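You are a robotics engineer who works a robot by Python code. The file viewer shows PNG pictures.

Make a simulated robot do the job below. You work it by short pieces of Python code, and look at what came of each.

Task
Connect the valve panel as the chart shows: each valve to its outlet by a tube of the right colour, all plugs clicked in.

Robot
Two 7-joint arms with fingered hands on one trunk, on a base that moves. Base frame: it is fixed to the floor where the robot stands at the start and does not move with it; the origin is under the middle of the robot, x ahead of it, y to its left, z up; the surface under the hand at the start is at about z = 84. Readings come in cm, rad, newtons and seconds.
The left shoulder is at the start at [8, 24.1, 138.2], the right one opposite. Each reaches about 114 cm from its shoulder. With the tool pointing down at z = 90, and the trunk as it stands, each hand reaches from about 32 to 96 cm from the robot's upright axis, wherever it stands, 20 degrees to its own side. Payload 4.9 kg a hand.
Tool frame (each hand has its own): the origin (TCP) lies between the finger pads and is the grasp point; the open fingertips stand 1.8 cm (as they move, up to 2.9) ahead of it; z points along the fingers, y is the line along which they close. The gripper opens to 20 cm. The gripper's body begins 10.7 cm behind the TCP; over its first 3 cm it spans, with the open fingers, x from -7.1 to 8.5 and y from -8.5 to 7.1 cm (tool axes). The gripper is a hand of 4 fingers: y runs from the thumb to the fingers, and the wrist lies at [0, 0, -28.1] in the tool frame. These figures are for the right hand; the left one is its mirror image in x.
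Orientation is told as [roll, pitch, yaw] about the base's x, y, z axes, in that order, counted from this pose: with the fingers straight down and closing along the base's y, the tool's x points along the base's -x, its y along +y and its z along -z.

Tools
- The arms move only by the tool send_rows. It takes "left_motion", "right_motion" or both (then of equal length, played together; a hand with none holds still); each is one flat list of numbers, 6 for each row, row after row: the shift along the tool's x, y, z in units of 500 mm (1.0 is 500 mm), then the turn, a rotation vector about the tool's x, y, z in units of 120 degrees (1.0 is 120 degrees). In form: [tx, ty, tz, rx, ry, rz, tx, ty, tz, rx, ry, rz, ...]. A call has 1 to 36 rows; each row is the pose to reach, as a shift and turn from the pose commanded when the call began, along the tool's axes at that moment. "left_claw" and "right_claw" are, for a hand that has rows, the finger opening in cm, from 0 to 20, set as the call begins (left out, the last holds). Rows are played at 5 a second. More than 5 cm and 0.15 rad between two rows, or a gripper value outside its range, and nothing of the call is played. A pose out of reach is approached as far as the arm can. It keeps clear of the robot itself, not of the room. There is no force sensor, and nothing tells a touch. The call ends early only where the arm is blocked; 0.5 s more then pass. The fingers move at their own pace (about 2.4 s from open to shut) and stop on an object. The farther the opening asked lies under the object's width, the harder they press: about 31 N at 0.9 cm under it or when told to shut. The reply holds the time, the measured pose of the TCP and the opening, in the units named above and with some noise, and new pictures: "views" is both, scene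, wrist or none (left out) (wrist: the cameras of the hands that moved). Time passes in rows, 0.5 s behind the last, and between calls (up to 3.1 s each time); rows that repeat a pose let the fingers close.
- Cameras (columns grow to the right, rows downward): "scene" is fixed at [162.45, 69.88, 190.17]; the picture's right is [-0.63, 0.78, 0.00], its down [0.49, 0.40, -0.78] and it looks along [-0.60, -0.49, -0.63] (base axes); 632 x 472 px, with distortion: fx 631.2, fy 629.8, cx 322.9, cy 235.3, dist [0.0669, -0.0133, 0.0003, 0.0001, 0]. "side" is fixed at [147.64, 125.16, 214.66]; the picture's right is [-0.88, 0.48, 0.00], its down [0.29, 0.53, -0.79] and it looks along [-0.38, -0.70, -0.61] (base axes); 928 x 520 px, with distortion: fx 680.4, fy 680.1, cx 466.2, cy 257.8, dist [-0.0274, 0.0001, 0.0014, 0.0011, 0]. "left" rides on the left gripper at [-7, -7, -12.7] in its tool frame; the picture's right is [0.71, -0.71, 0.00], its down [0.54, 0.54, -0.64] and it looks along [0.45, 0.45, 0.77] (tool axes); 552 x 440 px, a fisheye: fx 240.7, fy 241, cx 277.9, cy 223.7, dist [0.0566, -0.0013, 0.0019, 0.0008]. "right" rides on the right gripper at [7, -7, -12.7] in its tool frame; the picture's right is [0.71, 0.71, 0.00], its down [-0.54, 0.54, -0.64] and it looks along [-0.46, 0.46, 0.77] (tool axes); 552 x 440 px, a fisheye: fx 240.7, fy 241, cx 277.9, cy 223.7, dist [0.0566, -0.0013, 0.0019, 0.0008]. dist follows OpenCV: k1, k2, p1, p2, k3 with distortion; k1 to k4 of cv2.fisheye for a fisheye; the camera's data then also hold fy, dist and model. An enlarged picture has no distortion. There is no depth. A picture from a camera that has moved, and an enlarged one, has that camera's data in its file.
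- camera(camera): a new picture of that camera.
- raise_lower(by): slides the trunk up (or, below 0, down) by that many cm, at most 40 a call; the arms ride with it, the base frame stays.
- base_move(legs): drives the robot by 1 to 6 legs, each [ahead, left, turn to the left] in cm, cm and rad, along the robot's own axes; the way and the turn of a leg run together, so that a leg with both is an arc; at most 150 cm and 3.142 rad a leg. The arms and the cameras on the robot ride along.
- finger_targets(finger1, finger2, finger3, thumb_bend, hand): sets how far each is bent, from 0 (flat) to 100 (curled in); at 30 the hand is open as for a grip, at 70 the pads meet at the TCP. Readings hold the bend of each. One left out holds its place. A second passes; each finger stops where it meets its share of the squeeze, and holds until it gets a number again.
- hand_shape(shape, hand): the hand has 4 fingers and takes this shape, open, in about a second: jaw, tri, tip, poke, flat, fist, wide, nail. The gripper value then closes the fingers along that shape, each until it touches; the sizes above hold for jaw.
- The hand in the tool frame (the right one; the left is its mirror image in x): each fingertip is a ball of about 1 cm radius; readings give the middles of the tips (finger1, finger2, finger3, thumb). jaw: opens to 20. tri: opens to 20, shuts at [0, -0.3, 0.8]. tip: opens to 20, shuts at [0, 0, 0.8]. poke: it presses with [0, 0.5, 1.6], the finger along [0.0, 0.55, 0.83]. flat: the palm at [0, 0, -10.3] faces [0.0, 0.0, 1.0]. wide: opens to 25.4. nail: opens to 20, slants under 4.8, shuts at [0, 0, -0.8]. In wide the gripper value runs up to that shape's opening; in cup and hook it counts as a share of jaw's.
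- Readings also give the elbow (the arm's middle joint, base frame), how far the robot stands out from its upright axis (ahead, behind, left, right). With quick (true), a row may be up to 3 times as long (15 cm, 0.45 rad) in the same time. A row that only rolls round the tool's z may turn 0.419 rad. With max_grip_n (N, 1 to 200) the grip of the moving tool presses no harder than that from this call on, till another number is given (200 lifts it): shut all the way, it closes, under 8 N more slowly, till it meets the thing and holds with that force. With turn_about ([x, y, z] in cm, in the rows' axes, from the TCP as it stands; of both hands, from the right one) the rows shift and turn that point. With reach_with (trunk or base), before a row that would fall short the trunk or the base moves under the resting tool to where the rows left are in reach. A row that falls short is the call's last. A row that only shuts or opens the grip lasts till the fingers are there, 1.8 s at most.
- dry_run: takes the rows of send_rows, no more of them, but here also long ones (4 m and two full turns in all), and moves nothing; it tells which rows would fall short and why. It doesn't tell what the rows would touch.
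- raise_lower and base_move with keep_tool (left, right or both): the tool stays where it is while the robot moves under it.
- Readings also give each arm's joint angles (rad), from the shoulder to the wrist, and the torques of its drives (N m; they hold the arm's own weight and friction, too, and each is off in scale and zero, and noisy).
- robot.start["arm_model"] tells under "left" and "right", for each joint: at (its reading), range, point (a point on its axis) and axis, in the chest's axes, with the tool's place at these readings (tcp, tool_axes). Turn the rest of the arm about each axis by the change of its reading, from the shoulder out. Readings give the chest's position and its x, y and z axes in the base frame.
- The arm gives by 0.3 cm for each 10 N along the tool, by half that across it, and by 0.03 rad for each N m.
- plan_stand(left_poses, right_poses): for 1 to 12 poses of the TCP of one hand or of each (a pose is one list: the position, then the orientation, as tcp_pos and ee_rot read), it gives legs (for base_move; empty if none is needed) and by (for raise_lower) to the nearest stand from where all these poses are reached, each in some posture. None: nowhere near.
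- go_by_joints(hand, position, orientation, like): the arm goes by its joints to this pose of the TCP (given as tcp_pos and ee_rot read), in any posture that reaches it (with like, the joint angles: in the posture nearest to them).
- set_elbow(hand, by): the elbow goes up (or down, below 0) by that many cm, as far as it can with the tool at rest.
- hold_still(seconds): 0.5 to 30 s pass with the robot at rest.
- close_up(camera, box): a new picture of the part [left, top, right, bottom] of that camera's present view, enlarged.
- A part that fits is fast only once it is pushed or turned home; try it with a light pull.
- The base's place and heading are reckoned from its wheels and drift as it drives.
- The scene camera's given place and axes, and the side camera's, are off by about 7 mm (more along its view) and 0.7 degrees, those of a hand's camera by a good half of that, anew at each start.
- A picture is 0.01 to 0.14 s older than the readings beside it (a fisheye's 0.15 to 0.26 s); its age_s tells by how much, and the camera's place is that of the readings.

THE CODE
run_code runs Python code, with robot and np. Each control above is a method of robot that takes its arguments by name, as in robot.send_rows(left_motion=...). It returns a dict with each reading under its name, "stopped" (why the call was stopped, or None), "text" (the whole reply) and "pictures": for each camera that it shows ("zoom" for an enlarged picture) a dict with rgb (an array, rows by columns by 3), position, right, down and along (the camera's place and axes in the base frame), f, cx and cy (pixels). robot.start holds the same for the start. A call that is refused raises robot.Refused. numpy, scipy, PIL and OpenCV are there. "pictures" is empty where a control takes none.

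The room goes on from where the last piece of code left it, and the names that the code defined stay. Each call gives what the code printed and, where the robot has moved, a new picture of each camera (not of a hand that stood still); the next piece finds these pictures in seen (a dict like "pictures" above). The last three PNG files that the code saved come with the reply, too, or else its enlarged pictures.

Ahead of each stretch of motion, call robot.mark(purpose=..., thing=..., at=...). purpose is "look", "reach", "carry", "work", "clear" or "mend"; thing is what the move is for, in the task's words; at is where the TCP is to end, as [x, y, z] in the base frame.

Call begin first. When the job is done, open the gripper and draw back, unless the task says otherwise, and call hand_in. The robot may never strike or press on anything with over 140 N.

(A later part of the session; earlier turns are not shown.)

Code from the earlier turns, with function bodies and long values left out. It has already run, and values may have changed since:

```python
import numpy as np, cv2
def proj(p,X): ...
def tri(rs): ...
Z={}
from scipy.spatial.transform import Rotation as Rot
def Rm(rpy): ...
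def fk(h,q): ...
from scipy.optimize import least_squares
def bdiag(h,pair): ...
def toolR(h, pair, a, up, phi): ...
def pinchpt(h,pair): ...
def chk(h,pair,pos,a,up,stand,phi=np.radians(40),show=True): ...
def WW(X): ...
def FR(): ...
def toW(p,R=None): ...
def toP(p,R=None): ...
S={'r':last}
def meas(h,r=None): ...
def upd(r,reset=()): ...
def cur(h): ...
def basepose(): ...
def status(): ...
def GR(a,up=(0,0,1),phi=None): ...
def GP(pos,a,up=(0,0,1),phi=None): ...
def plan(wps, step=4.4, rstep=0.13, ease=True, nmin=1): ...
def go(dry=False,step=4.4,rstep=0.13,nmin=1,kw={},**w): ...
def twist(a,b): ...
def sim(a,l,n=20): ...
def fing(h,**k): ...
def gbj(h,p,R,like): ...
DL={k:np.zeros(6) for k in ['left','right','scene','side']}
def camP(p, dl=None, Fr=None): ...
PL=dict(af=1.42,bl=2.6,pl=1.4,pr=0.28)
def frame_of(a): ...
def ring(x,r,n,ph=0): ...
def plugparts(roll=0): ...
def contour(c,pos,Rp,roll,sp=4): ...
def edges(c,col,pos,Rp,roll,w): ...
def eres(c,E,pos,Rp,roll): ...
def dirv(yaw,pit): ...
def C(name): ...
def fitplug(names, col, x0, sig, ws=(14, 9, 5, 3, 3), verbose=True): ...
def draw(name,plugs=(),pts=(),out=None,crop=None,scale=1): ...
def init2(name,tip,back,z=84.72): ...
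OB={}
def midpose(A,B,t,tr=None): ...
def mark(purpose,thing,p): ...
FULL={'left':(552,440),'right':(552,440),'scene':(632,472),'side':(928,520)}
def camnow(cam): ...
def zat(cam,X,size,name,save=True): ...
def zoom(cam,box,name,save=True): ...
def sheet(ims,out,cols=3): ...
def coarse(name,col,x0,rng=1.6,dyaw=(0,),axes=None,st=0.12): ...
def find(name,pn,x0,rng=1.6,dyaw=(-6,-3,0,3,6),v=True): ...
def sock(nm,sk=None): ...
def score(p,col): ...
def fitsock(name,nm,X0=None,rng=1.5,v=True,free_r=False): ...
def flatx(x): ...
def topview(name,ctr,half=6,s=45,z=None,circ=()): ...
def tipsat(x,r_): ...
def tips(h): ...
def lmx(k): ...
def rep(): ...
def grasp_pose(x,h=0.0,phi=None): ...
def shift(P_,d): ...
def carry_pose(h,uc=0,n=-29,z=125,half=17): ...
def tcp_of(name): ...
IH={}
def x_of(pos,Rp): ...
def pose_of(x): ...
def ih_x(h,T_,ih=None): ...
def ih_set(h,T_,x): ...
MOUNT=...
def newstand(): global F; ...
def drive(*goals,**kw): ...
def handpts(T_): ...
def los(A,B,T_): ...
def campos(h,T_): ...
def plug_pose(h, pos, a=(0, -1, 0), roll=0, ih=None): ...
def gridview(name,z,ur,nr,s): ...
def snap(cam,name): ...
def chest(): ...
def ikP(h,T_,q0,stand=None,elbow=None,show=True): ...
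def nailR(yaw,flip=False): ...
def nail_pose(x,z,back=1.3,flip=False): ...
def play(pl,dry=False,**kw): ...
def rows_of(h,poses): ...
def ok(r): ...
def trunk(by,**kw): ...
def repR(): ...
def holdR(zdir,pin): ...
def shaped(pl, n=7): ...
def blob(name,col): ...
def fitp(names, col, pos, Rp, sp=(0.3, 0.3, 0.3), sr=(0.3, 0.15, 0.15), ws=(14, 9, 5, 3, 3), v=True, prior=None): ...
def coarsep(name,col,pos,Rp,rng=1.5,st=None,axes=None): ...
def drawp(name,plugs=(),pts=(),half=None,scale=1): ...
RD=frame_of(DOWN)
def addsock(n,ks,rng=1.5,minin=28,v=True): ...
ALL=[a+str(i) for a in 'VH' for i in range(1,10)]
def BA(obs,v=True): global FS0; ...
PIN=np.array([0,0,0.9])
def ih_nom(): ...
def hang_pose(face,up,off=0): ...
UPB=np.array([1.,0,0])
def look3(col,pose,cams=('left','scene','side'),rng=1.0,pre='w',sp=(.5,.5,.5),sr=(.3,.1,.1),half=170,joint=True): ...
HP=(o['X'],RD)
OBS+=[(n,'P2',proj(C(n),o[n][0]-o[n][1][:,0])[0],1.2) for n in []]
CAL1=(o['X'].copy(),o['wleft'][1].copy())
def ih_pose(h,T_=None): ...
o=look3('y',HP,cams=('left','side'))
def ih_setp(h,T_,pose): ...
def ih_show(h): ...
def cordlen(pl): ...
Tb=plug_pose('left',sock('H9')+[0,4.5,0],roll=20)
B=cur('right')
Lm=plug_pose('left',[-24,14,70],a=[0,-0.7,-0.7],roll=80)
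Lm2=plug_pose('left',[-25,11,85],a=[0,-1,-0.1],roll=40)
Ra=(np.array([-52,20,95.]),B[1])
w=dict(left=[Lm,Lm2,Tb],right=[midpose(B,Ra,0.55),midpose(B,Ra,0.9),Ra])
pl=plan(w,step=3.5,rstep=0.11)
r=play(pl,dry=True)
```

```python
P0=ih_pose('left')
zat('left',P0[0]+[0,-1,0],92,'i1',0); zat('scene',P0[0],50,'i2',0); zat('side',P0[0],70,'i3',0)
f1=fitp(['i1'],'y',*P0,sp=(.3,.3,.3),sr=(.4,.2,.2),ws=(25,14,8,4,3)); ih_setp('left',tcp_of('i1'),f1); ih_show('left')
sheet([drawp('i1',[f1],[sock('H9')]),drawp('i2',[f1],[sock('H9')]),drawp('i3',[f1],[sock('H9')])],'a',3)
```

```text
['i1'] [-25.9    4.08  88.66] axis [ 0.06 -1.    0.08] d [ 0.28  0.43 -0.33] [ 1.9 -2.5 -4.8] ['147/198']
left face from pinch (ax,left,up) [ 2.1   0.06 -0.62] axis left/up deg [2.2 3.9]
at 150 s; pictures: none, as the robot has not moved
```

View /workdir/runs/start0/a.png

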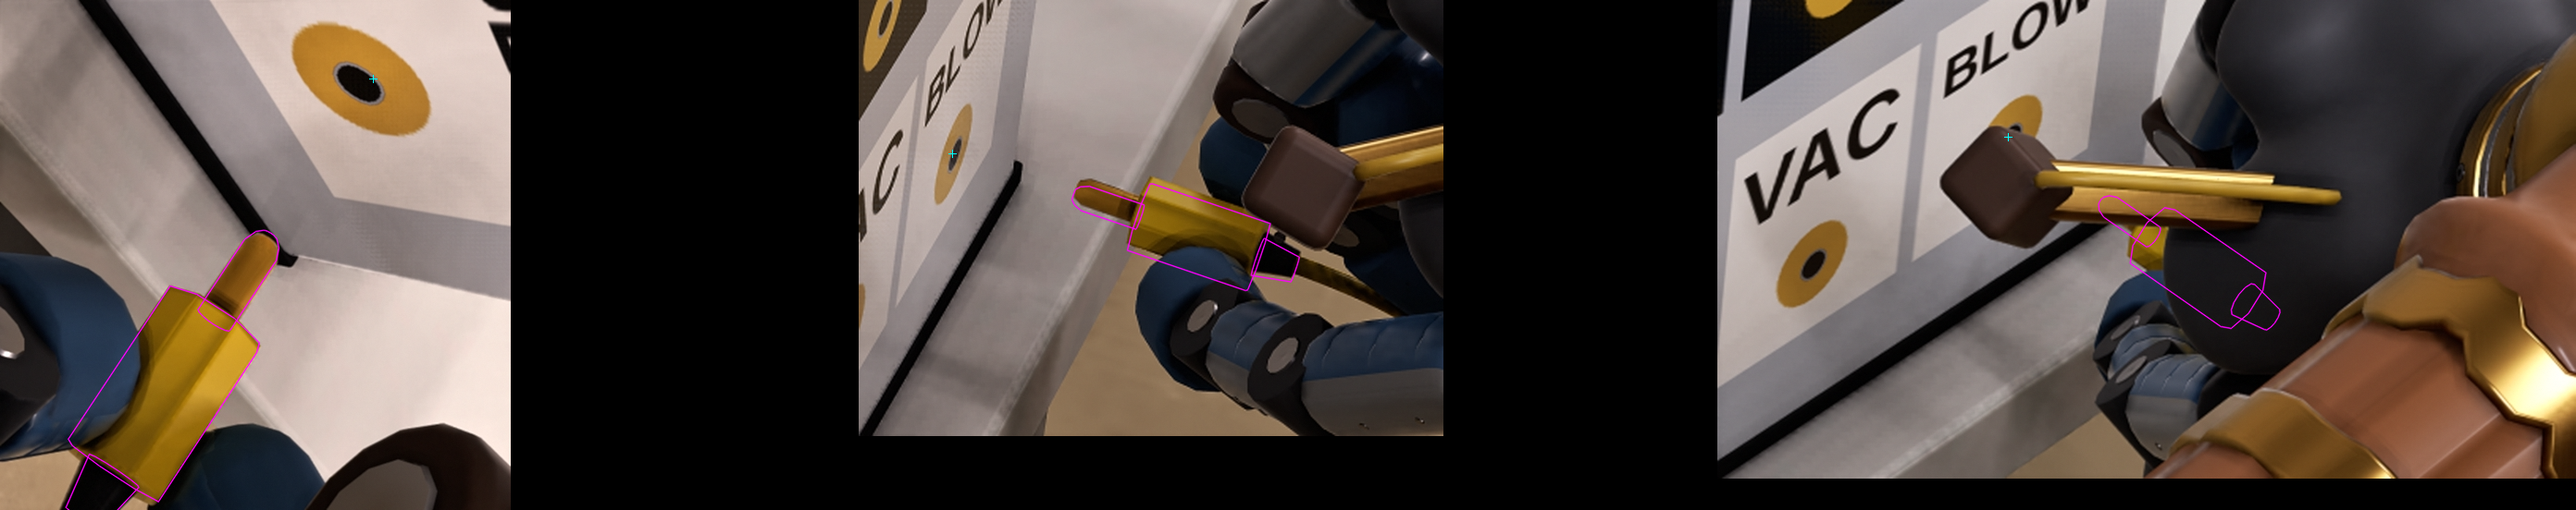

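```python
def C(name):
    p=Z[name]; p['name']=name; return camP(p,DL[p['cam']]+p.get('dl',0))
def localize(names,v=True,rng=0.9,socks=None):
    # refine one camera's pose (shared by these pictures) on the free sockets that it sees
    cam=Z[names[0]]['cam']; obs=[]
    for n in names[1:]:
        for k in ('position','right','down','along'): Z[n][k]=Z[names[0]][k]
    for n in names:
        c=C(n); Hh,Ww=c['rgb'].shape[:2]
        for k in (socks or ALL):
            if k in USED or (sock(k)-c['position'])@c['along']<3: continue
            u=proj(c,sock(k))[0]
            if 10<u[0]<Ww-10 and 10<u[1]<Hh-10:
                r=fitsock(n,k,rng=rng,v=False)
                if r and r[1]>=(26 if cam in('left','right') else 20): obs.append((n,k,proj(c,r[0])[0],r[1]))
    if not obs: print(cam,'no sockets'); return None
    sig=np.r_[[0.5]*3,[0.003]*3] if cam in('left','right') else np.r_[[0.3]*3,[1e-5]*3]
    def f(d):
        return np.concatenate([(proj(camP(Z[n],DL[cam]+d),sock(k))[0]-u)/(0.6*(60/m)**2) for n,k,u,m in obs]+[d/sig])
    s=least_squares(f,np.zeros(6),x_scale=sig,loss='soft_l1',f_scale=2); c0=camP(Z[names[0]])['position']
    for n in names: Z[n]['dl']=s.x
    sh=C(names[0])['position']-c0
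    if v: print(cam,[(k,m) for n,k,u,m in obs],'shift',sh,'rot',np.degrees(s.x[3:]),'res %.1f'%np.abs(s.fun[:-6]).max())
    return obs,sh
USED=set()
def true_tcp(name):
    c=C(name); h=c['cam']; Rc_=np.stack([c['right'],c['down'],c['along']],1)@Rot.from_rotvec(DL[h][3:]).as_matrix().T
    pos=c['position']-Rc_@DL[h][:3]; Rt=Rc_@MOUNT[h][1].T; return pos-Rt@MOUNT[h][0],Rt
def zbox(cam,pts,name,pad=25,minsz=92):
    u=proj(camnow(cam),pts); lo=u.min(0)-pad; hi=u.max(0)+pad; ctr=(lo+hi)/2; sz=min(max(minsz,*(hi-lo)),400); Wd,H=FULL[cam]
    ctr=np.clip(ctr,sz/2,[Wd-sz/2,H-sz/2]); return zoom(cam,[ctr[0]-sz/2,ctr[1]-sz/2,ctr[0]+sz/2,ctr[1]+sz/2],name,0)
def sight(sk,col,h='left',fixed=('scene',),ws=(16,9,5,3,3),sp=(.25,.25,.25),sr=(.3,.08,.08),upd_F=True,rng=0.9,rs=0.6):
    P0=ih_pose(h); s0=sock(sk); cn=camnow(h)
    near=[k for k in ALL if k not in USED and np.linalg.norm(sock(k)-s0)<14 and np.linalg.norm(proj(cn,sock(k))[0]-[278,224])<265]
    zat(h,P0[0]+P0[1][:,0]*0.0,92,'i1',0); zbox(h,[sock(k) for k in near]+[s0],'i1w')
    res=localize(['i1','i1w'],rng=rng); Tt=true_tcp('i1'); P0=ih_pose(h,Tt); ns=['i1']
    for c in fixed:
        zat(c,(P0[0]+s0)/2,{'scene':70,'side':100}[c],'i'+c,0); localize(['i'+c],rng=rs,socks=[k for k in ALL if np.linalg.norm(sock(k)-s0)<11]); ns.append('i'+c)
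    f1=fitp(ns,col,*P0,sp=sp,sr=sr,ws=ws); ih_setp(h,Tt,f1); ih_show(h)
    tip=f1[0]+f1[1][:,0]*PL['pl']; print('tip - socket (u,n,z)',tip-s0,'face',f1[0]-s0,'axis err deg (u,z)',np.degrees(f1[1][[0,2],0]).round(1))
    S['Tt']=Tt; S['plug']=f1; S['Tm']=tcp_of('i1')
    sheet([drawp('i1',[f1],[s0])]+[drawp(n,[f1],[s0],half=236) for n in ns[1:]]+[drawp('i1w',[],[sock(k) for k in near])],'a',4)
    return f1
def rel(h,Tdes):
    # command that moves the tool from its true pose to Tdes
    pc,Rc_=cur(h); pt,Rt=S['Tt']; dR=Tdes[1]@Rt.T; return pc+(Tdes[0]-pt),dR@Rc_
f1=sight('H9','y')
```

```text
left [('H9', 38), ('V8', 60), ('V9', 60), ('H7', 34), ('H8', 60), ('H9', 59)] shift [-0.04 -0.1   0.15] rot [ 0.01 -0.02  0.05] res 0.8
scene [('V8', 58), ('H8', 58), ('H9', 53)] shift [ 0.01 -0.02  0.01] rot [-0. -0.  0.] res 0.2
['i1', 'iscene'] [-25.89   4.    88.86] axis [ 0.07 -0.99  0.09] d [-0.01 -0.06  0.04] [ 0.6 -0.7 -0.9] ['156/201', '66/100']
left face from pinch (ax,left,up) [ 2.09  0.08 -0.55] axis left/up deg [2.6 4.9]
tip - socket (u,n,z) [-0.21  2.56 -0.06] face [-0.31  4.   -0.19] axis err deg (u,z) [4.1 5.3]
at 150 s; pictures: a.png
```

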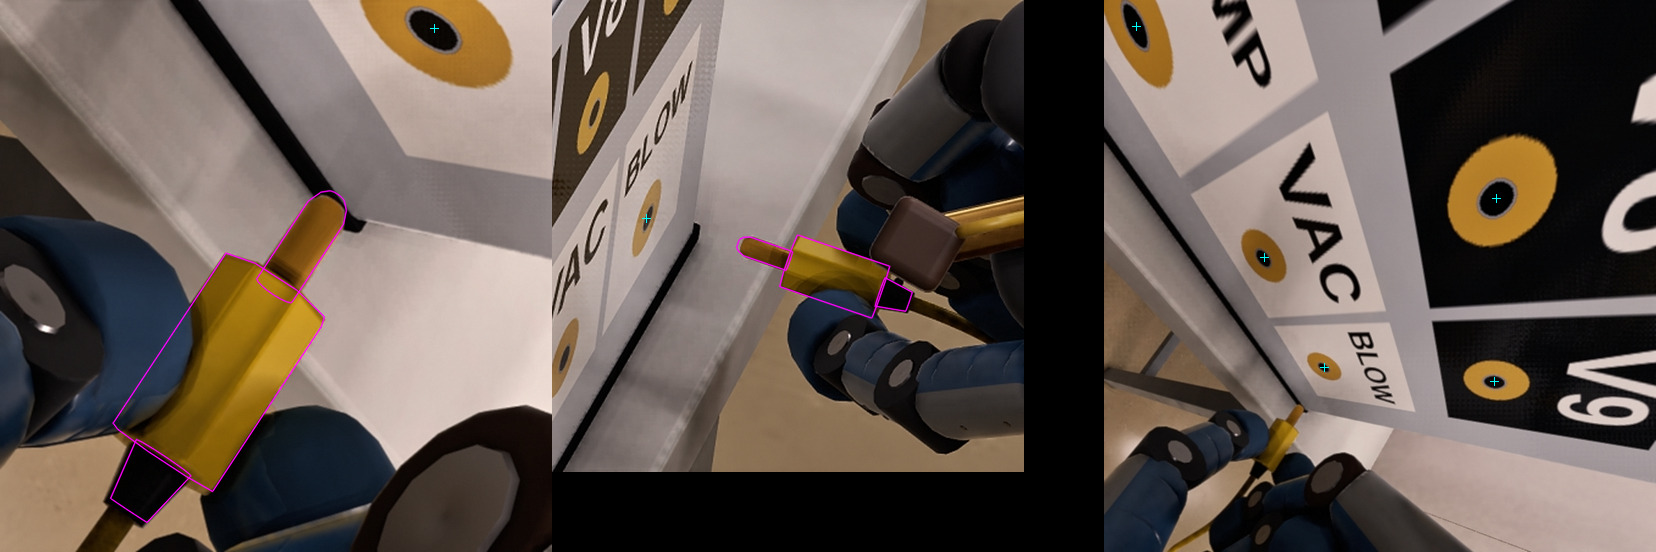

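```python
PL.update(ch=0.08)
def plugparts(roll=0):
    rb=PL['af']/2/np.cos(np.pi/8); ph=np.pi/8+roll
    body=np.r_[ring(0,rb,8,ph),ring(-PL['bl']+PL['ch'],rb,8,ph),ring(-PL['bl'],rb-PL['ch'],8,ph)]
    pin=np.r_[ring(0,PL['pr'],16),ring(PL['pl']-0.25,PL['pr'],16),ring(PL['pl']-0.08,PL['pr']*0.75,16),ring(PL['pl'],PL['pr']*0.45,16)]
    boot=np.r_[ring(-PL['bl'],0.42,12),ring(-PL['bl']-0.8,0.28,12)]
    return body,pin,boot
items=[(n,k) for n in ['n1','n2','n3','n4','n5','n6','m1','m4','m3','m5'] for (m,k) in OB if m==n]
P_={}
for n,k in items:
    x=lmx(k); P_[n,k]=fitp([n],k[0],x[:3],frame_of(dirv(x[3],0)),sp=(.5,.5,.005),sr=(.005,.005,.1),ws=(12,6,4),v=False)
P_['cal1','y']=fitp(['cal1'],'y',*CAL1,sp=(.03,.03,.03),sr=(.2,.01,.01),ws=(6,4),v=False)
keys=list(P_); cs={i:C(i[0]) for i in keys}
for it in range(2):
    Es={i:edges(cs[i],i[1][0],*P_[i],0,4)[0] for i in keys}
    def un(y,j,i): d=y[5+3*j:8+3*j]; return P_[i][0]+P_[i][1]@np.r_[d[:2],0],P_[i][1]@Rot.from_euler('z',d[2]).as_matrix()
    def f(y):
        PL.update(af=y[0],bl=y[1],pl=y[2],pr=y[3],ch=y[4]); return np.concatenate([eres(cs[i],Es[i],*un(y,j,i),0) for j,i in enumerate(keys)]+[y[-3:]*[30,30,100]])
    s=least_squares(f,np.r_[PL['af'],PL['bl'],PL['pl'],PL['pr'],PL['ch'],np.zeros(3*len(keys))],loss='cauchy',f_scale=1.0,max_nfev=12); f(s.x)
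    P_={i:un(s.x,j,i) for j,i in enumerate(keys)}; print({k:round(float(x),3) for k,x in PL.items()},(np.abs(s.fun)<1.2).mean())
for i in keys:
    if i[0] in('n1','n2','n4','n5','n6','m1','cal1','m4'):
        p,R_=fitp([i[0]],i[1][0],*P_[i],sp=(1,1,1),sr=(.3,.3,.3),ws=(4,3),v=False); d=P_[i][0]-cs[i]['position']
        print(i,'depth err %.2f of %.0f'%((p-P_[i][0])@d/np.linalg.norm(d),np.linalg.norm(d)),'axis err %.1f'%np.degrees(np.arccos(R_[:,0]@P_[i][1][:,0])))
IH['left']=ih_nom(); IH['left']['p']=IH['left']['p']+np.array([0,-0.08,0.3])
f1=sight('H9','y')
```

```text
{'af': 1.472, 'bl': 2.571, 'pl': 1.445, 'pr': 0.271, 'ch': 0.047} 0.9187432286023836
{'af': 1.472, 'bl': 2.573, 'pl': 1.445, 'pr': 0.272, 'ch': 0.036} 0.9237379162191193
('n1', 'y1L') depth err 0.12 of 18 axis err 1.2
('n2', 'y1R') depth err -0.09 of 18 axis err 1.2
('n4', 'g3R') depth err -0.00 of 21 axis err 0.7
('n5', 'y2L') depth err -0.40 of 18 axis err 3.2
('n6', 'g1L') depth err -0.23 of 21 axis err 1.9
('m1', 'y1L') depth err 0.21 of 25 axis err 2.4
('m4', 'g3R') depth err 0.03 of 28 axis err 0.2
('cal1', 'y') depth err 0.06 of 20 axis err 0.7
left [('H9', 34), ('V8', 60), ('V9', 60), ('H7', 34), ('H8', 60), ('H9', 59)] shift [-0.04 -0.1   0.15] rot [ 0.02 -0.02  0.05] res 0.8
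scene [('V8', 59), ('H8', 57), ('H9', 55)] shift [ 0.   -0.02  0.01] rot [-0. -0.  0.] res 0.2
['i1', 'iscene'] [-25.81   4.07  88.94] axis [ 0.02 -1.    0.04] d [ 0.01  0.13 -0.27] [16.7 -1.2  1.2] ['143/200', '63/100']
left face from pinch (ax,left,up) [ 2.01  0.13 -0.45] axis left/up deg [1.  1.3]
tip - socket (u,n,z) [-0.2   2.63 -0.06] face [-0.24  4.07 -0.12] axis err deg (u,z) [1.3 2.5]
at 150 s; pictures: a.png
```

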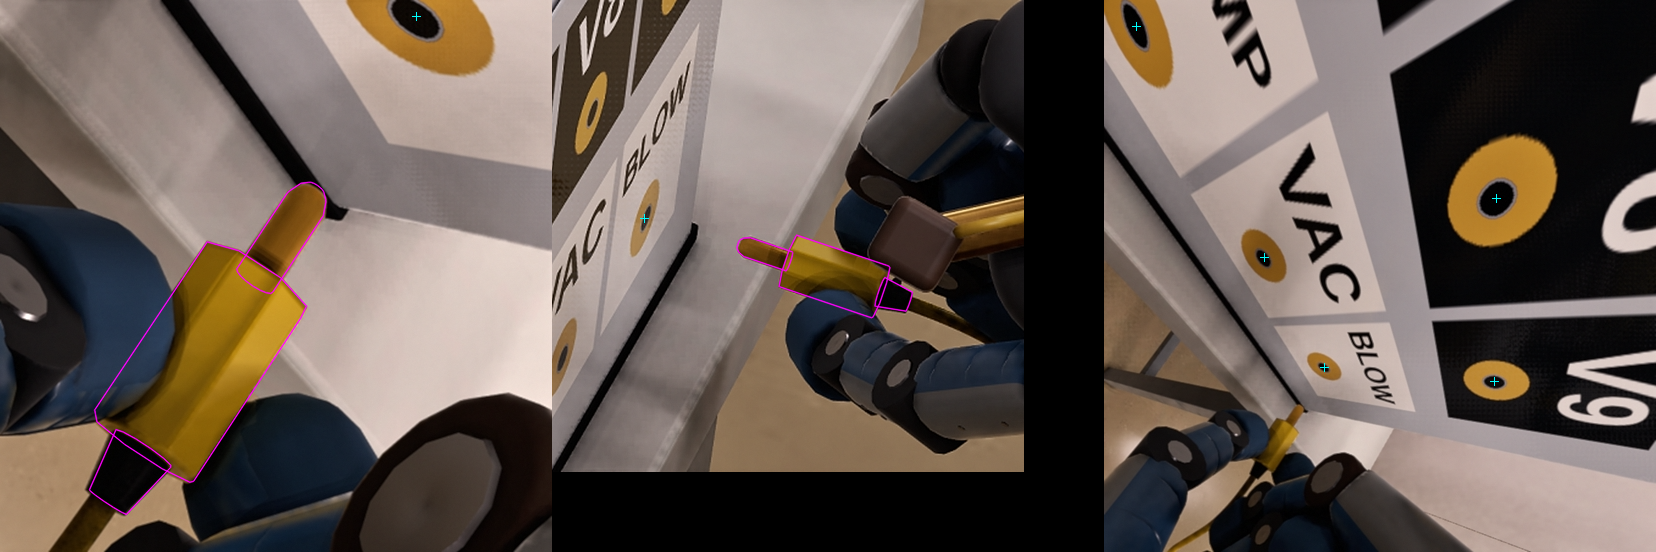

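```python
ROLL=-15
def at_sock(sk,n,roll=None,h='left',d=(0,0)): return plug_pose(h,sock(sk)+[d[0],n,d[1]],roll=ROLL if roll is None else roll)
w=dict(left=[rel('left',at_sock('H9',PL['pl']+0.55))]); r=go(dry=True,**w)
if ok(r): go(step=1.0,rstep=0.11,**w); rep()
```

```text
rows 6 every row is in reach
left err [ 0.14 -0.23 -0.05] tips z [89.59 88.87] [-1.48 -0.01  1.07  1.37 -0.1   1.1 ] tq [ 0.53 29.13 13.53  6.36 -1.05 -0.62  0.2 ]
right err [-0.26  0.08  0.09] tips z [94.69 94.72] [ 12.08  -0.04   0.34 -12.07  -0.05   0.43] tq [-1.47 23.79 12.47  2.27 -0.05  0.17  0.01]
at 152 s; pictures: scene, left, side
```

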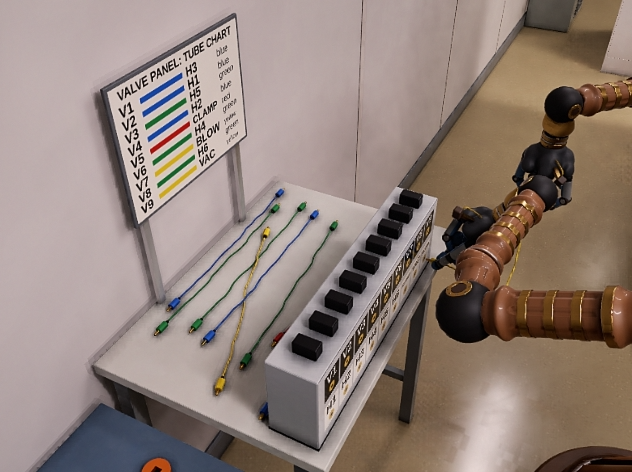

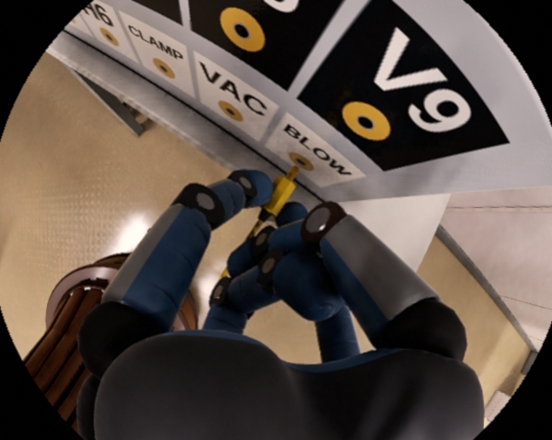

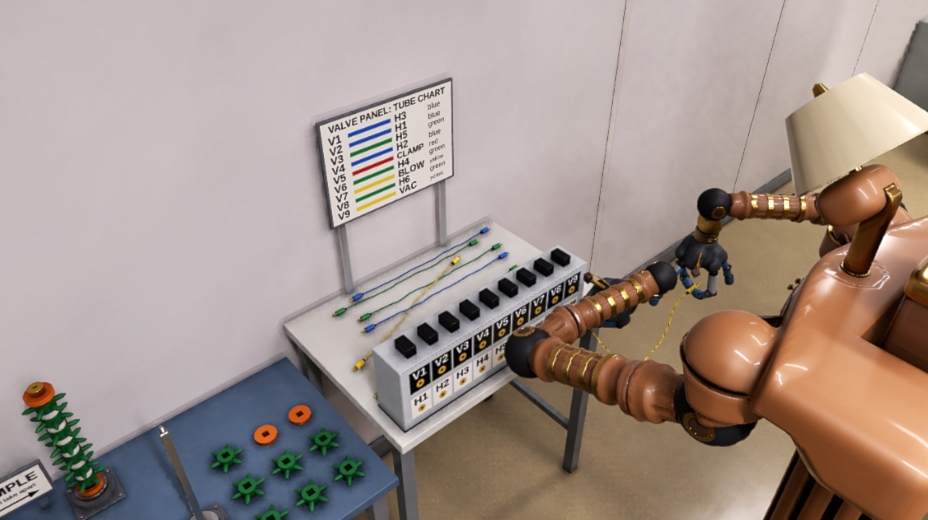

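```python
f1=sight('H9','y')
```

```text
left [('H9', 60), ('V8', 60), ('V9', 60), ('H7', 48), ('H8', 49), ('H9', 30)] shift [-0.12 -0.17  0.24] rot [-0.08 -0.04  0.02] res 0.4
scene [('V8', 56), ('H8', 47), ('H9', 23)] shift [-0.01 -0.02 -0.  ] rot [ 0. -0. -0.] res 0.1
['i1', 'iscene'] [-25.51   1.91  89.03] axis [-0.   -1.   -0.04] d [-0.04  0.05  0.04] [ 0.5  1.8 -1.4] ['148/198', '56/97']
left face from pinch (ax,left,up) [ 1.97  0.16 -0.4 ] axis left/up deg [ 0.2 -0.8]
tip - socket (u,n,z) [ 0.06  0.47 -0.09] face [ 0.06  1.91 -0.02] axis err deg (u,z) [-0.2 -2.5]
at 152 s; pictures: a.png
```

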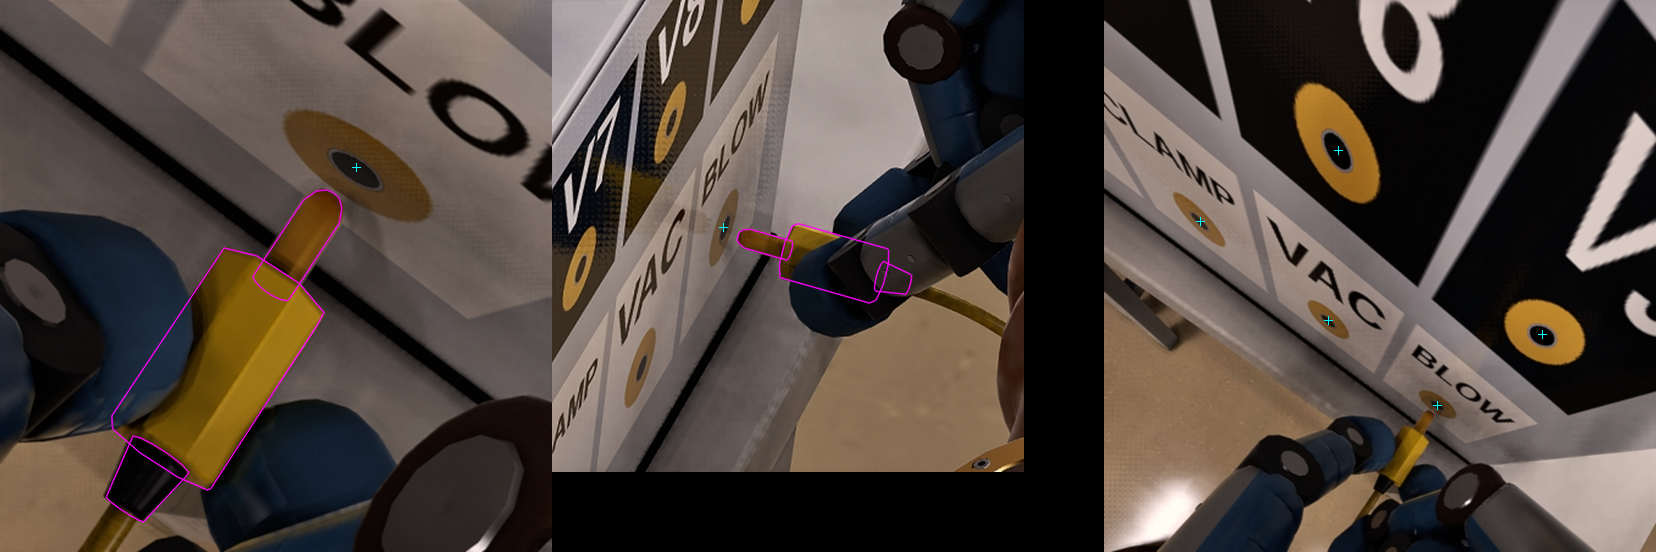

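```python
def force(h,tq0):
    r=S['r']; q=np.array(r[h+'_joint angles']); p,R,pts,axs=fk(h,q); J=np.cross(axs,(p-pts)/100); c,Rb=chest()
    wt=np.array([1,1,1,1.5,3,3,1.]); dt=np.array(r[h+'_joint torques'])-tq0
    return Rb@np.linalg.lstsq(J*wt[:,None],dt*wt,rcond=None)[0]
def repL(tag=''):
    p,R=toP(*meas('left')); print(tag,'err',p-cur('left')[0],'F on plug',force('left',TQ0).round(0),'tips',np.array(S['r']['left_fingertips'])[[0,2]].ravel())
TQ0=np.array(S['r']['left_joint torques'])
mark('work','yellow plug into BLOW',at_sock('H9',0)[0])
def line(sk,ns): return [rel('left',at_sock(sk,n)) for n in ns]
base=cur('left'); Ls=line('H9',[1.8,1.55,1.3,1.0,0.7,0.4,0.2,0.05,-0.15,-0.35])
play({'left':Ls[:5]}); repL('0.7')
play({'left':Ls[5:8]}); repL('0.05')
zat('left',sock('H9')+[0,1.2,0],92,'j1',0); zat('scene',sock('H9')+[0,1,0],60,'j2',0); sheet([Z['j1']['rgb'],Z['j2']['rgb']],'a')
```

```text
0.7 err [ 0.18 -0.14  0.02] F on plug [ 0. -3. -0.] tips [-1.51  0.21  1.15  1.38  0.16  1.13]
0.05 err [0.05 0.11 0.09] F on plug [-1. -7. -2.] tips [-1.45  0.27  1.14  1.51  0.15  1.02]
at 155 s; pictures: scene, left, side, a.png
```

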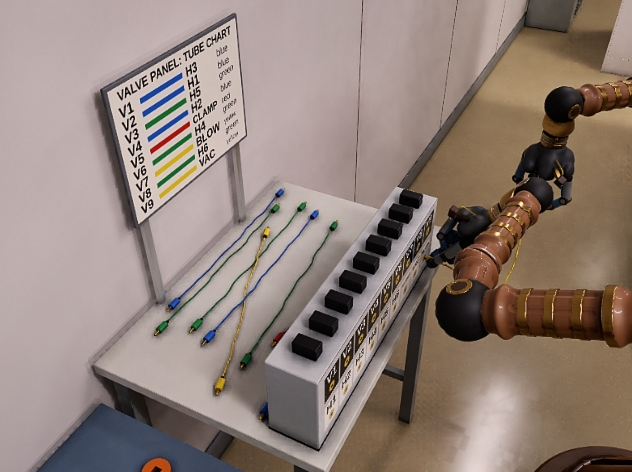

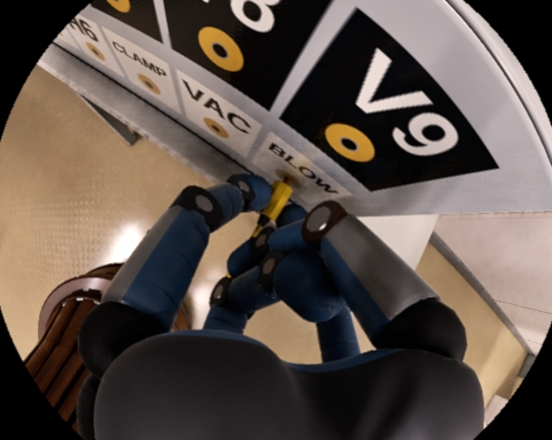

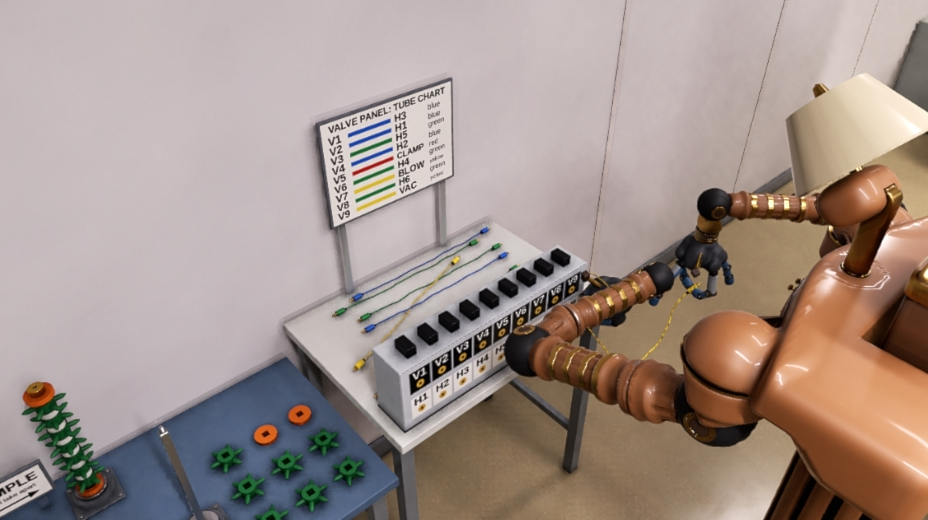

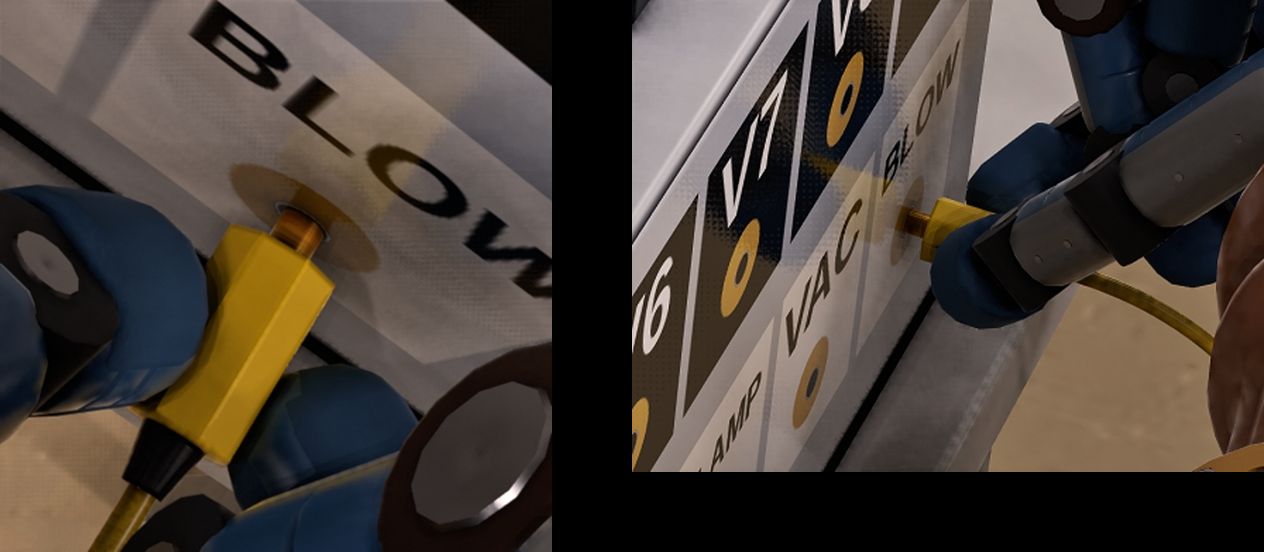

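```python
def gap(sk,col,name='j1',pic=True,h='left'):
    zat(h,sock(sk)+[0,1.2,0],92,name,0); Z[name]['dl']=Z['i1'].get('dl',0)
    c=C(name); Rp=S['plug'][1]; y=np.cross(Rp[:,2],[0,-1,0]); y/=np.linalg.norm(y); R0_=np.stack([[0,-1,0],y,np.cross([0,-1,0],y)],1)
    best=None
    for g in (0.0,0.25,0.5,0.8):
        p,R_=fitp([name],col,sock(sk)+[0,g,0],R0_,sp=(.3,.05,.05),sr=(.3,.06,.06),ws=(9,5,3),v=False)
        E=[e for e in edges(c,col,p,R_,0,3)[0] if e[0]==0]; sc=(np.abs(eres(c,E,p,R_,0))<1.5).sum()
        if best is None or sc>best[0]: best=(sc,p,R_)
    print('gap %.2f'%best[1][1],'axis',np.degrees(best[2][[0,2],0]).round(1),best[0]); return drawp(name,[best[1:]],[sock(sk)])
def push(d,n=2): 
    T_=cur('left'); play({'left':[shift(T_,[0,-d*(i+1)/n,0]) for i in range(n)]})
ims=[]
for d in (0.35,0.3):
    push(d); repL(); ims.append(gap('H9','y'))
sheet(ims,'a')
```

```text
err [0.06 0.12 0.04] F on plug [ -1. -10.  -2.] tips [-1.39  0.55  1.01  1.31 -0.26  0.94]
gap 0.52 axis [2.5 4. ] 103
 err [ 0.02 -0.    0.36] F on plug [-0. -8. -5.] tips [-1.39  0.55  1.01  1.11  0.22  1.03]
gap 0.50 axis [0.9 3.6] 100
at 157 s; pictures: scene, left, side, a.png
```

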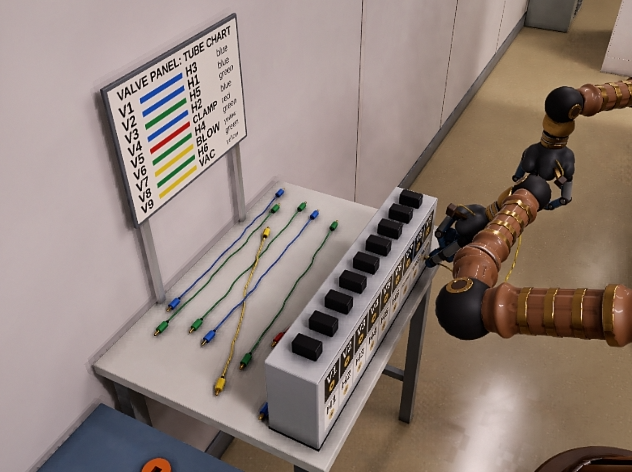

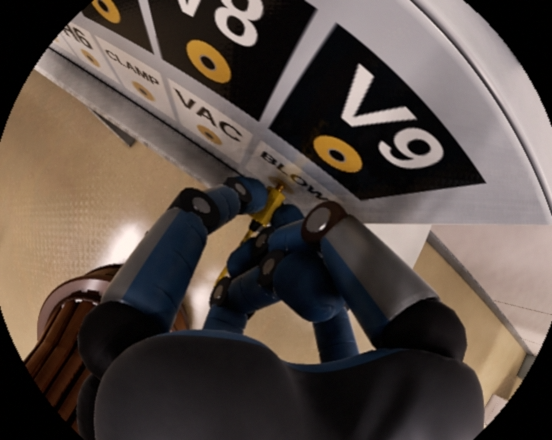

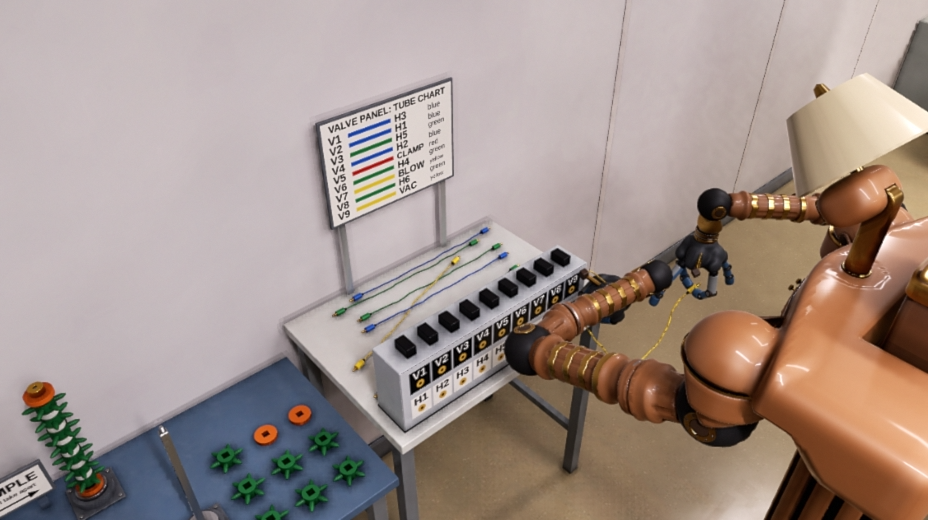

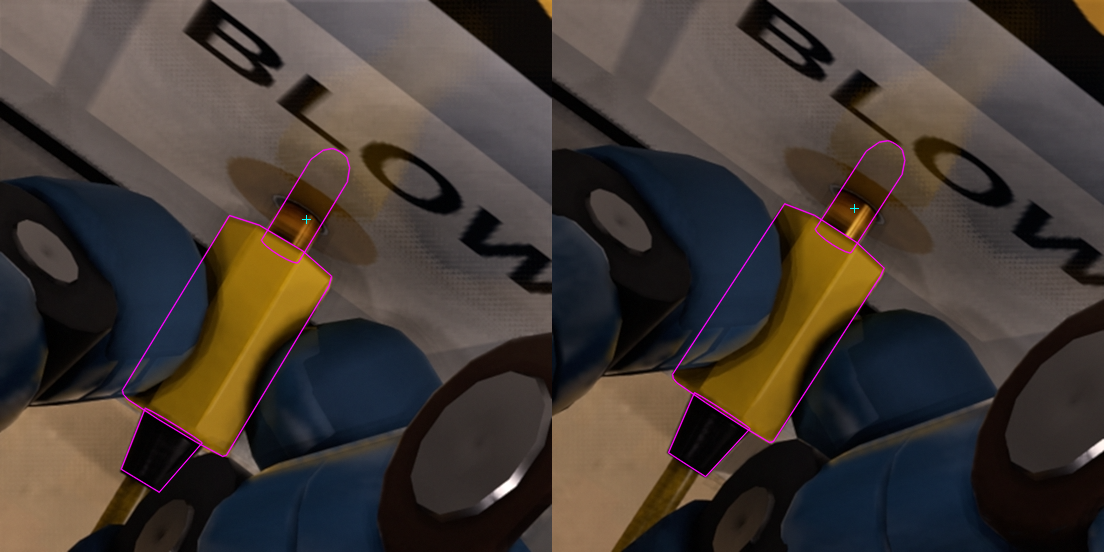

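```python
T_=cur('left'); play({'left':[shift(T_,[0,0.35,0]),shift(T_,[0,0.7,0])]}); repL()
r=fing('left',finger1=62,finger3=62); repL(); print(r['left_bend'])
```

```text
err [-0.08 -0.46  0.21] F on plug [ 1.  1. -3.] tips [-1.43  0.39  1.19  1.34  0.1   1.06]
 err [ 0.15 -0.26  0.08] F on plug [-0. -1. -0.] tips [-3.01 -0.02  1.04  2.94 -0.03  0.85]
[61.0, 100.0, 62.0, 91.0]
at 159 s; pictures: scene, left, side
```

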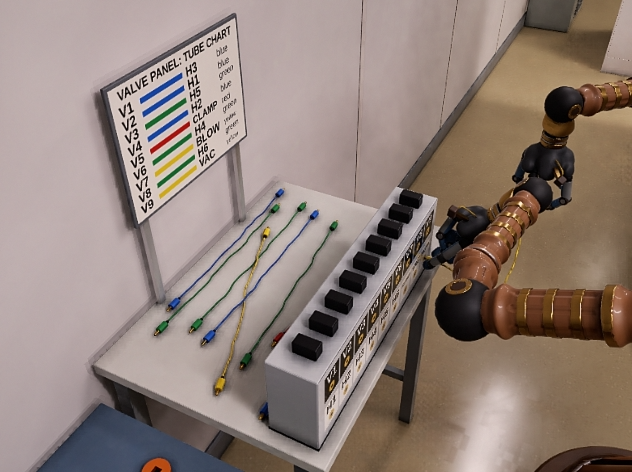

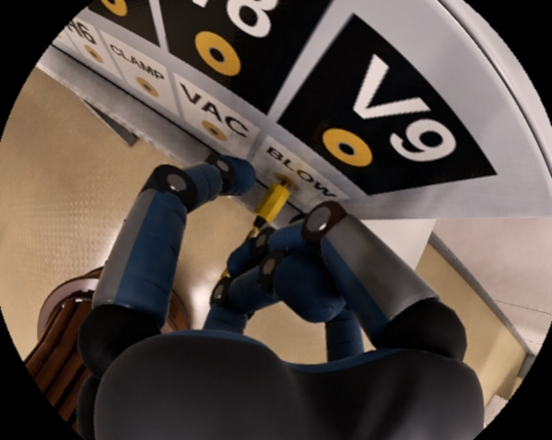

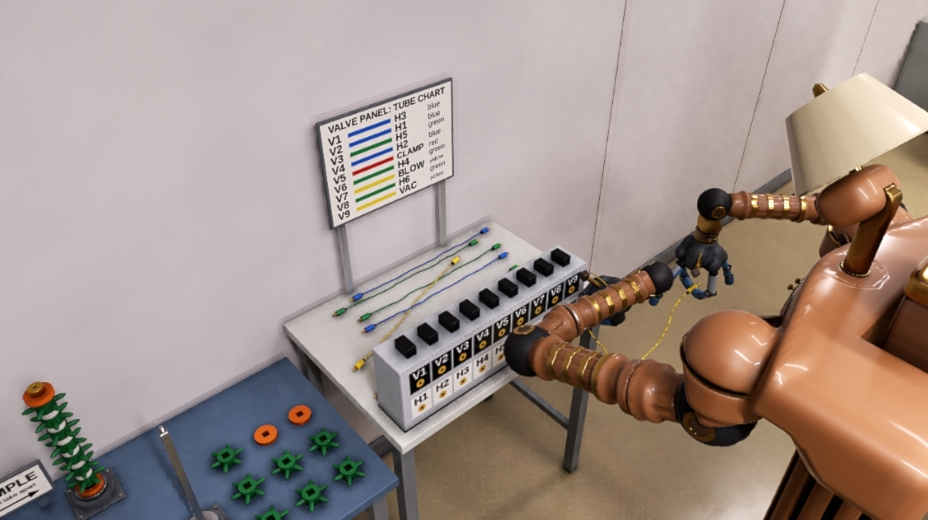

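```python
IHsave=dict(IH['left'])
zat('left',sock('H9')+[0,1.2,0],92,'i1',0); zbox('left',[sock(k) for k in ['V9','V8','H8','H7']],'i1w'); localize(['i1','i1w'],socks=['V9','V8','H8','H7'])
zat('scene',sock('H9')+[0,1.5,0],60,'iscene',0); localize(['iscene'],rng=0.6,socks=['V8','H8','V7'])
R0_=S['plug'][1]
f2=fitp(['i1','iscene'],'y',sock('H9')+[0,0.5,0],R0_,sp=(.3,.1,.1),sr=(.4,.15,.15),ws=(16,9,5,3,3))
print(f2[0]-sock('H9'))
sheet([drawp('i1',[f2],[sock('H9')]),drawp('iscene',[f2],[sock('H9')])],'a')
```

```text
left [('V9', 60), ('V8', 60), ('H8', 26), ('H7', 28)] shift [-0.12 -0.14  0.25] rot [ 0.   -0.02  0.05] res 0.2
scene [('V8', 56), ('H8', 49), ('V7', 60)] shift [ 0.03 -0.01  0.02] rot [ 0.  0. -0.] res 0.3
['i1', 'iscene'] [-25.58   0.55  89.01] axis [ 0.01 -1.    0.09] d [-0.05 -0.03 -0.04] [-1.5 -6.2  4.6] ['165/207', '28/112']
[-0.    0.55 -0.05]
at 159 s; pictures: a.png
```

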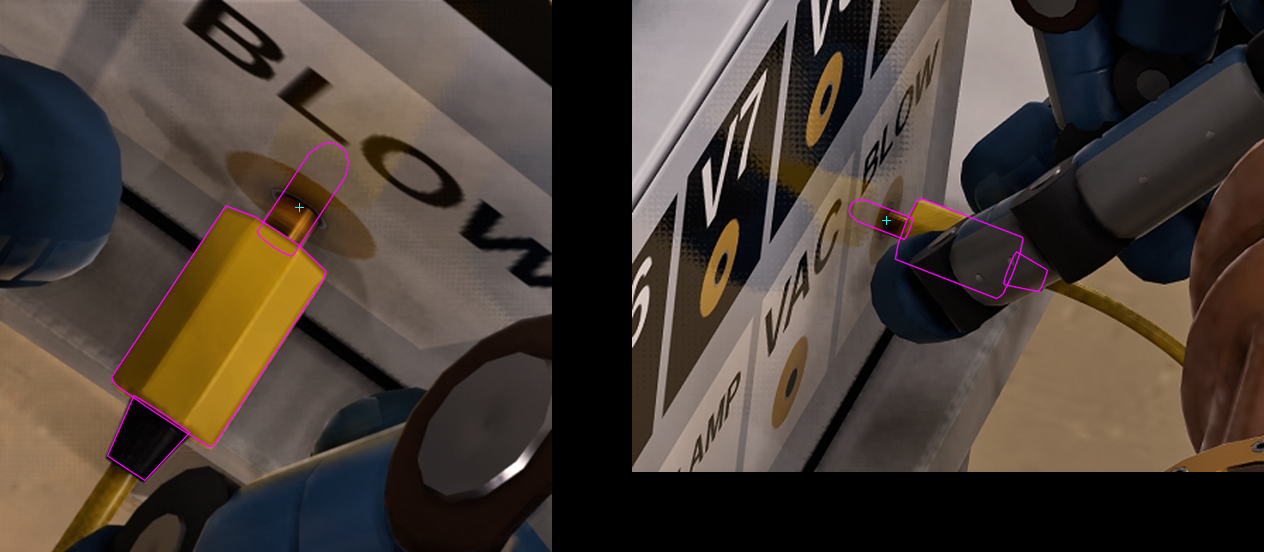

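```python
S['Tt']=true_tcp('i1')
def push_pose(sk,n,phi=28,roll=0,dz=0,du=0):
    up=[np.sin(np.radians(roll)),0,np.cos(np.radians(roll))]; return GP(sock(sk)+[du,n,dz],[0,-1,0],up,np.radians(phi))
mark('work','yellow plug into BLOW',push_pose('H9',3.4)[0])
Tp=rel('left',push_pose('H9',4.45,dz=-0.2)); w=dict(left=[Tp]); r=go(dry=True,**w)
if ok(r):
    go(step=1.5,**w); r=fing('left',finger1=68.8,finger3=68.8); TQ0=np.array(S['r']['left_joint torques']); repL()
    im=gap('H9','y'); zat('scene',sock('H9')+[0,2.5,0],60,'j2',0); sheet([im,Z['j2']['rgb']],'a')
```

```text
rows 5 every row is in reach
 err [ 0.16 -0.46 -0.06] F on plug [0. 0. 0.] tips [-1.68 -0.07  0.93  1.51  0.    0.82]
gap 0.74 axis [-1.2  1.4] 74
at 162 s; pictures: scene, left, side, a.png
```

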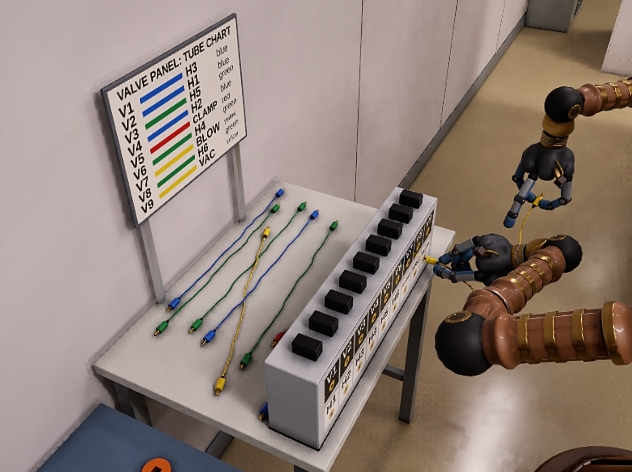

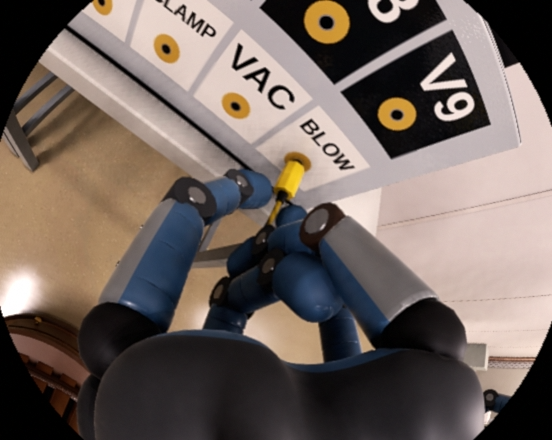

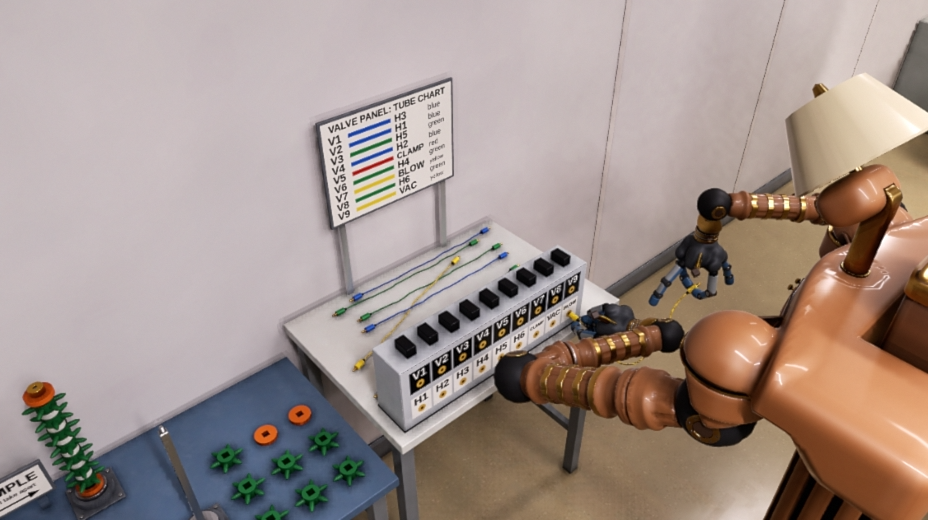

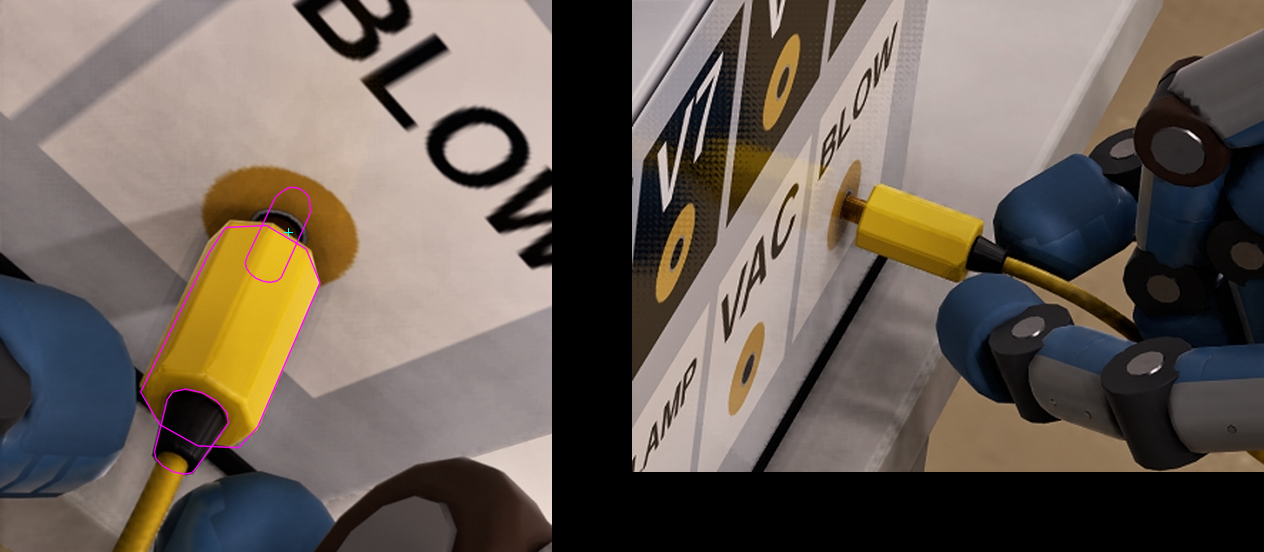

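```python
r=fing('left',finger1=70.5,finger3=70.5); TQ0=np.array(S['r']['left_joint torques']); repL()
def relook(sk,col,g0=0.5,fixed=('scene',),rng=0.9):
    s0=sock(sk); cn=camnow('left')
    near=[k for k in ALL if k not in USED and k!=sk and np.linalg.norm(sock(k)-s0)<14 and np.linalg.norm(proj(cn,sock(k))[0]-[278,224])<265]
    zat('left',s0+[0,2,0],92,'i1',0); zbox('left',[sock(k) for k in near]+[s0],'i1w'); localize(['i1','i1w'],socks=near,v=False,rng=rng); S['Tt']=Tt=true_tcp('i1'); ns=['i1']
    for c in fixed:
        zat(c,s0+[0,1.5,0],{'scene':70,'side':100}[c],'i'+c,0); localize(['i'+c],rng=0.6,socks=[k for k in near if np.linalg.norm(sock(k)-s0)<11],v=False); ns.append('i'+c)
    Rp=S['plug'][1]; y=np.cross(Rp[:,2],[0,-1,0]); y/=np.linalg.norm(y); R0_=np.stack([[0,-1,0],y,np.cross([0,-1,0],y)],1); best=None
    for g in (0.0,0.3,0.6):
        p,R_=fitp(ns,col,s0+[0,g,0],R0_,sp=(.3,.04,.04),sr=(.4,.08,.08),ws=(10,5,3,3),v=False); sc=0
        for n in ns:
            E=[e for e in edges(C(n),col,p,R_,0,3)[0] if e[0]==0]; sc+=(np.abs(eres(C(n),E,p,R_,0))<1.3).sum()
        if best is None or sc>best[0]: best=(sc,p,R_)
    t=np.array(S['r']['left_fingertips'])[[0,2]]@Tt[1].T+Tt[0]-s0
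    print('gap %.2f'%best[1][1],'axis(u,z)',np.degrees(best[2][[0,2],0]).round(1),best[0],'tips',t.ravel()); S['gap']=best[1][1]; S['tips']=t
    return [drawp(n,[best[1:]],[s0],half=236 if n!='i1' else None) for n in ns]
sheet(relook('H9','y'),'a')
```

```text
err [ 0.08 -0.41  0.08] F on plug [0. 0. 0.] tips [-1.14 -0.08  0.85  0.99 -0.04  0.72]
gap 0.58 axis(u,z) [-0.7  4.2] 162 tips [ 1.19  4.36 -0.2  -0.94  4.49 -0.17]
at 164 s; pictures: scene, side, a.png
```

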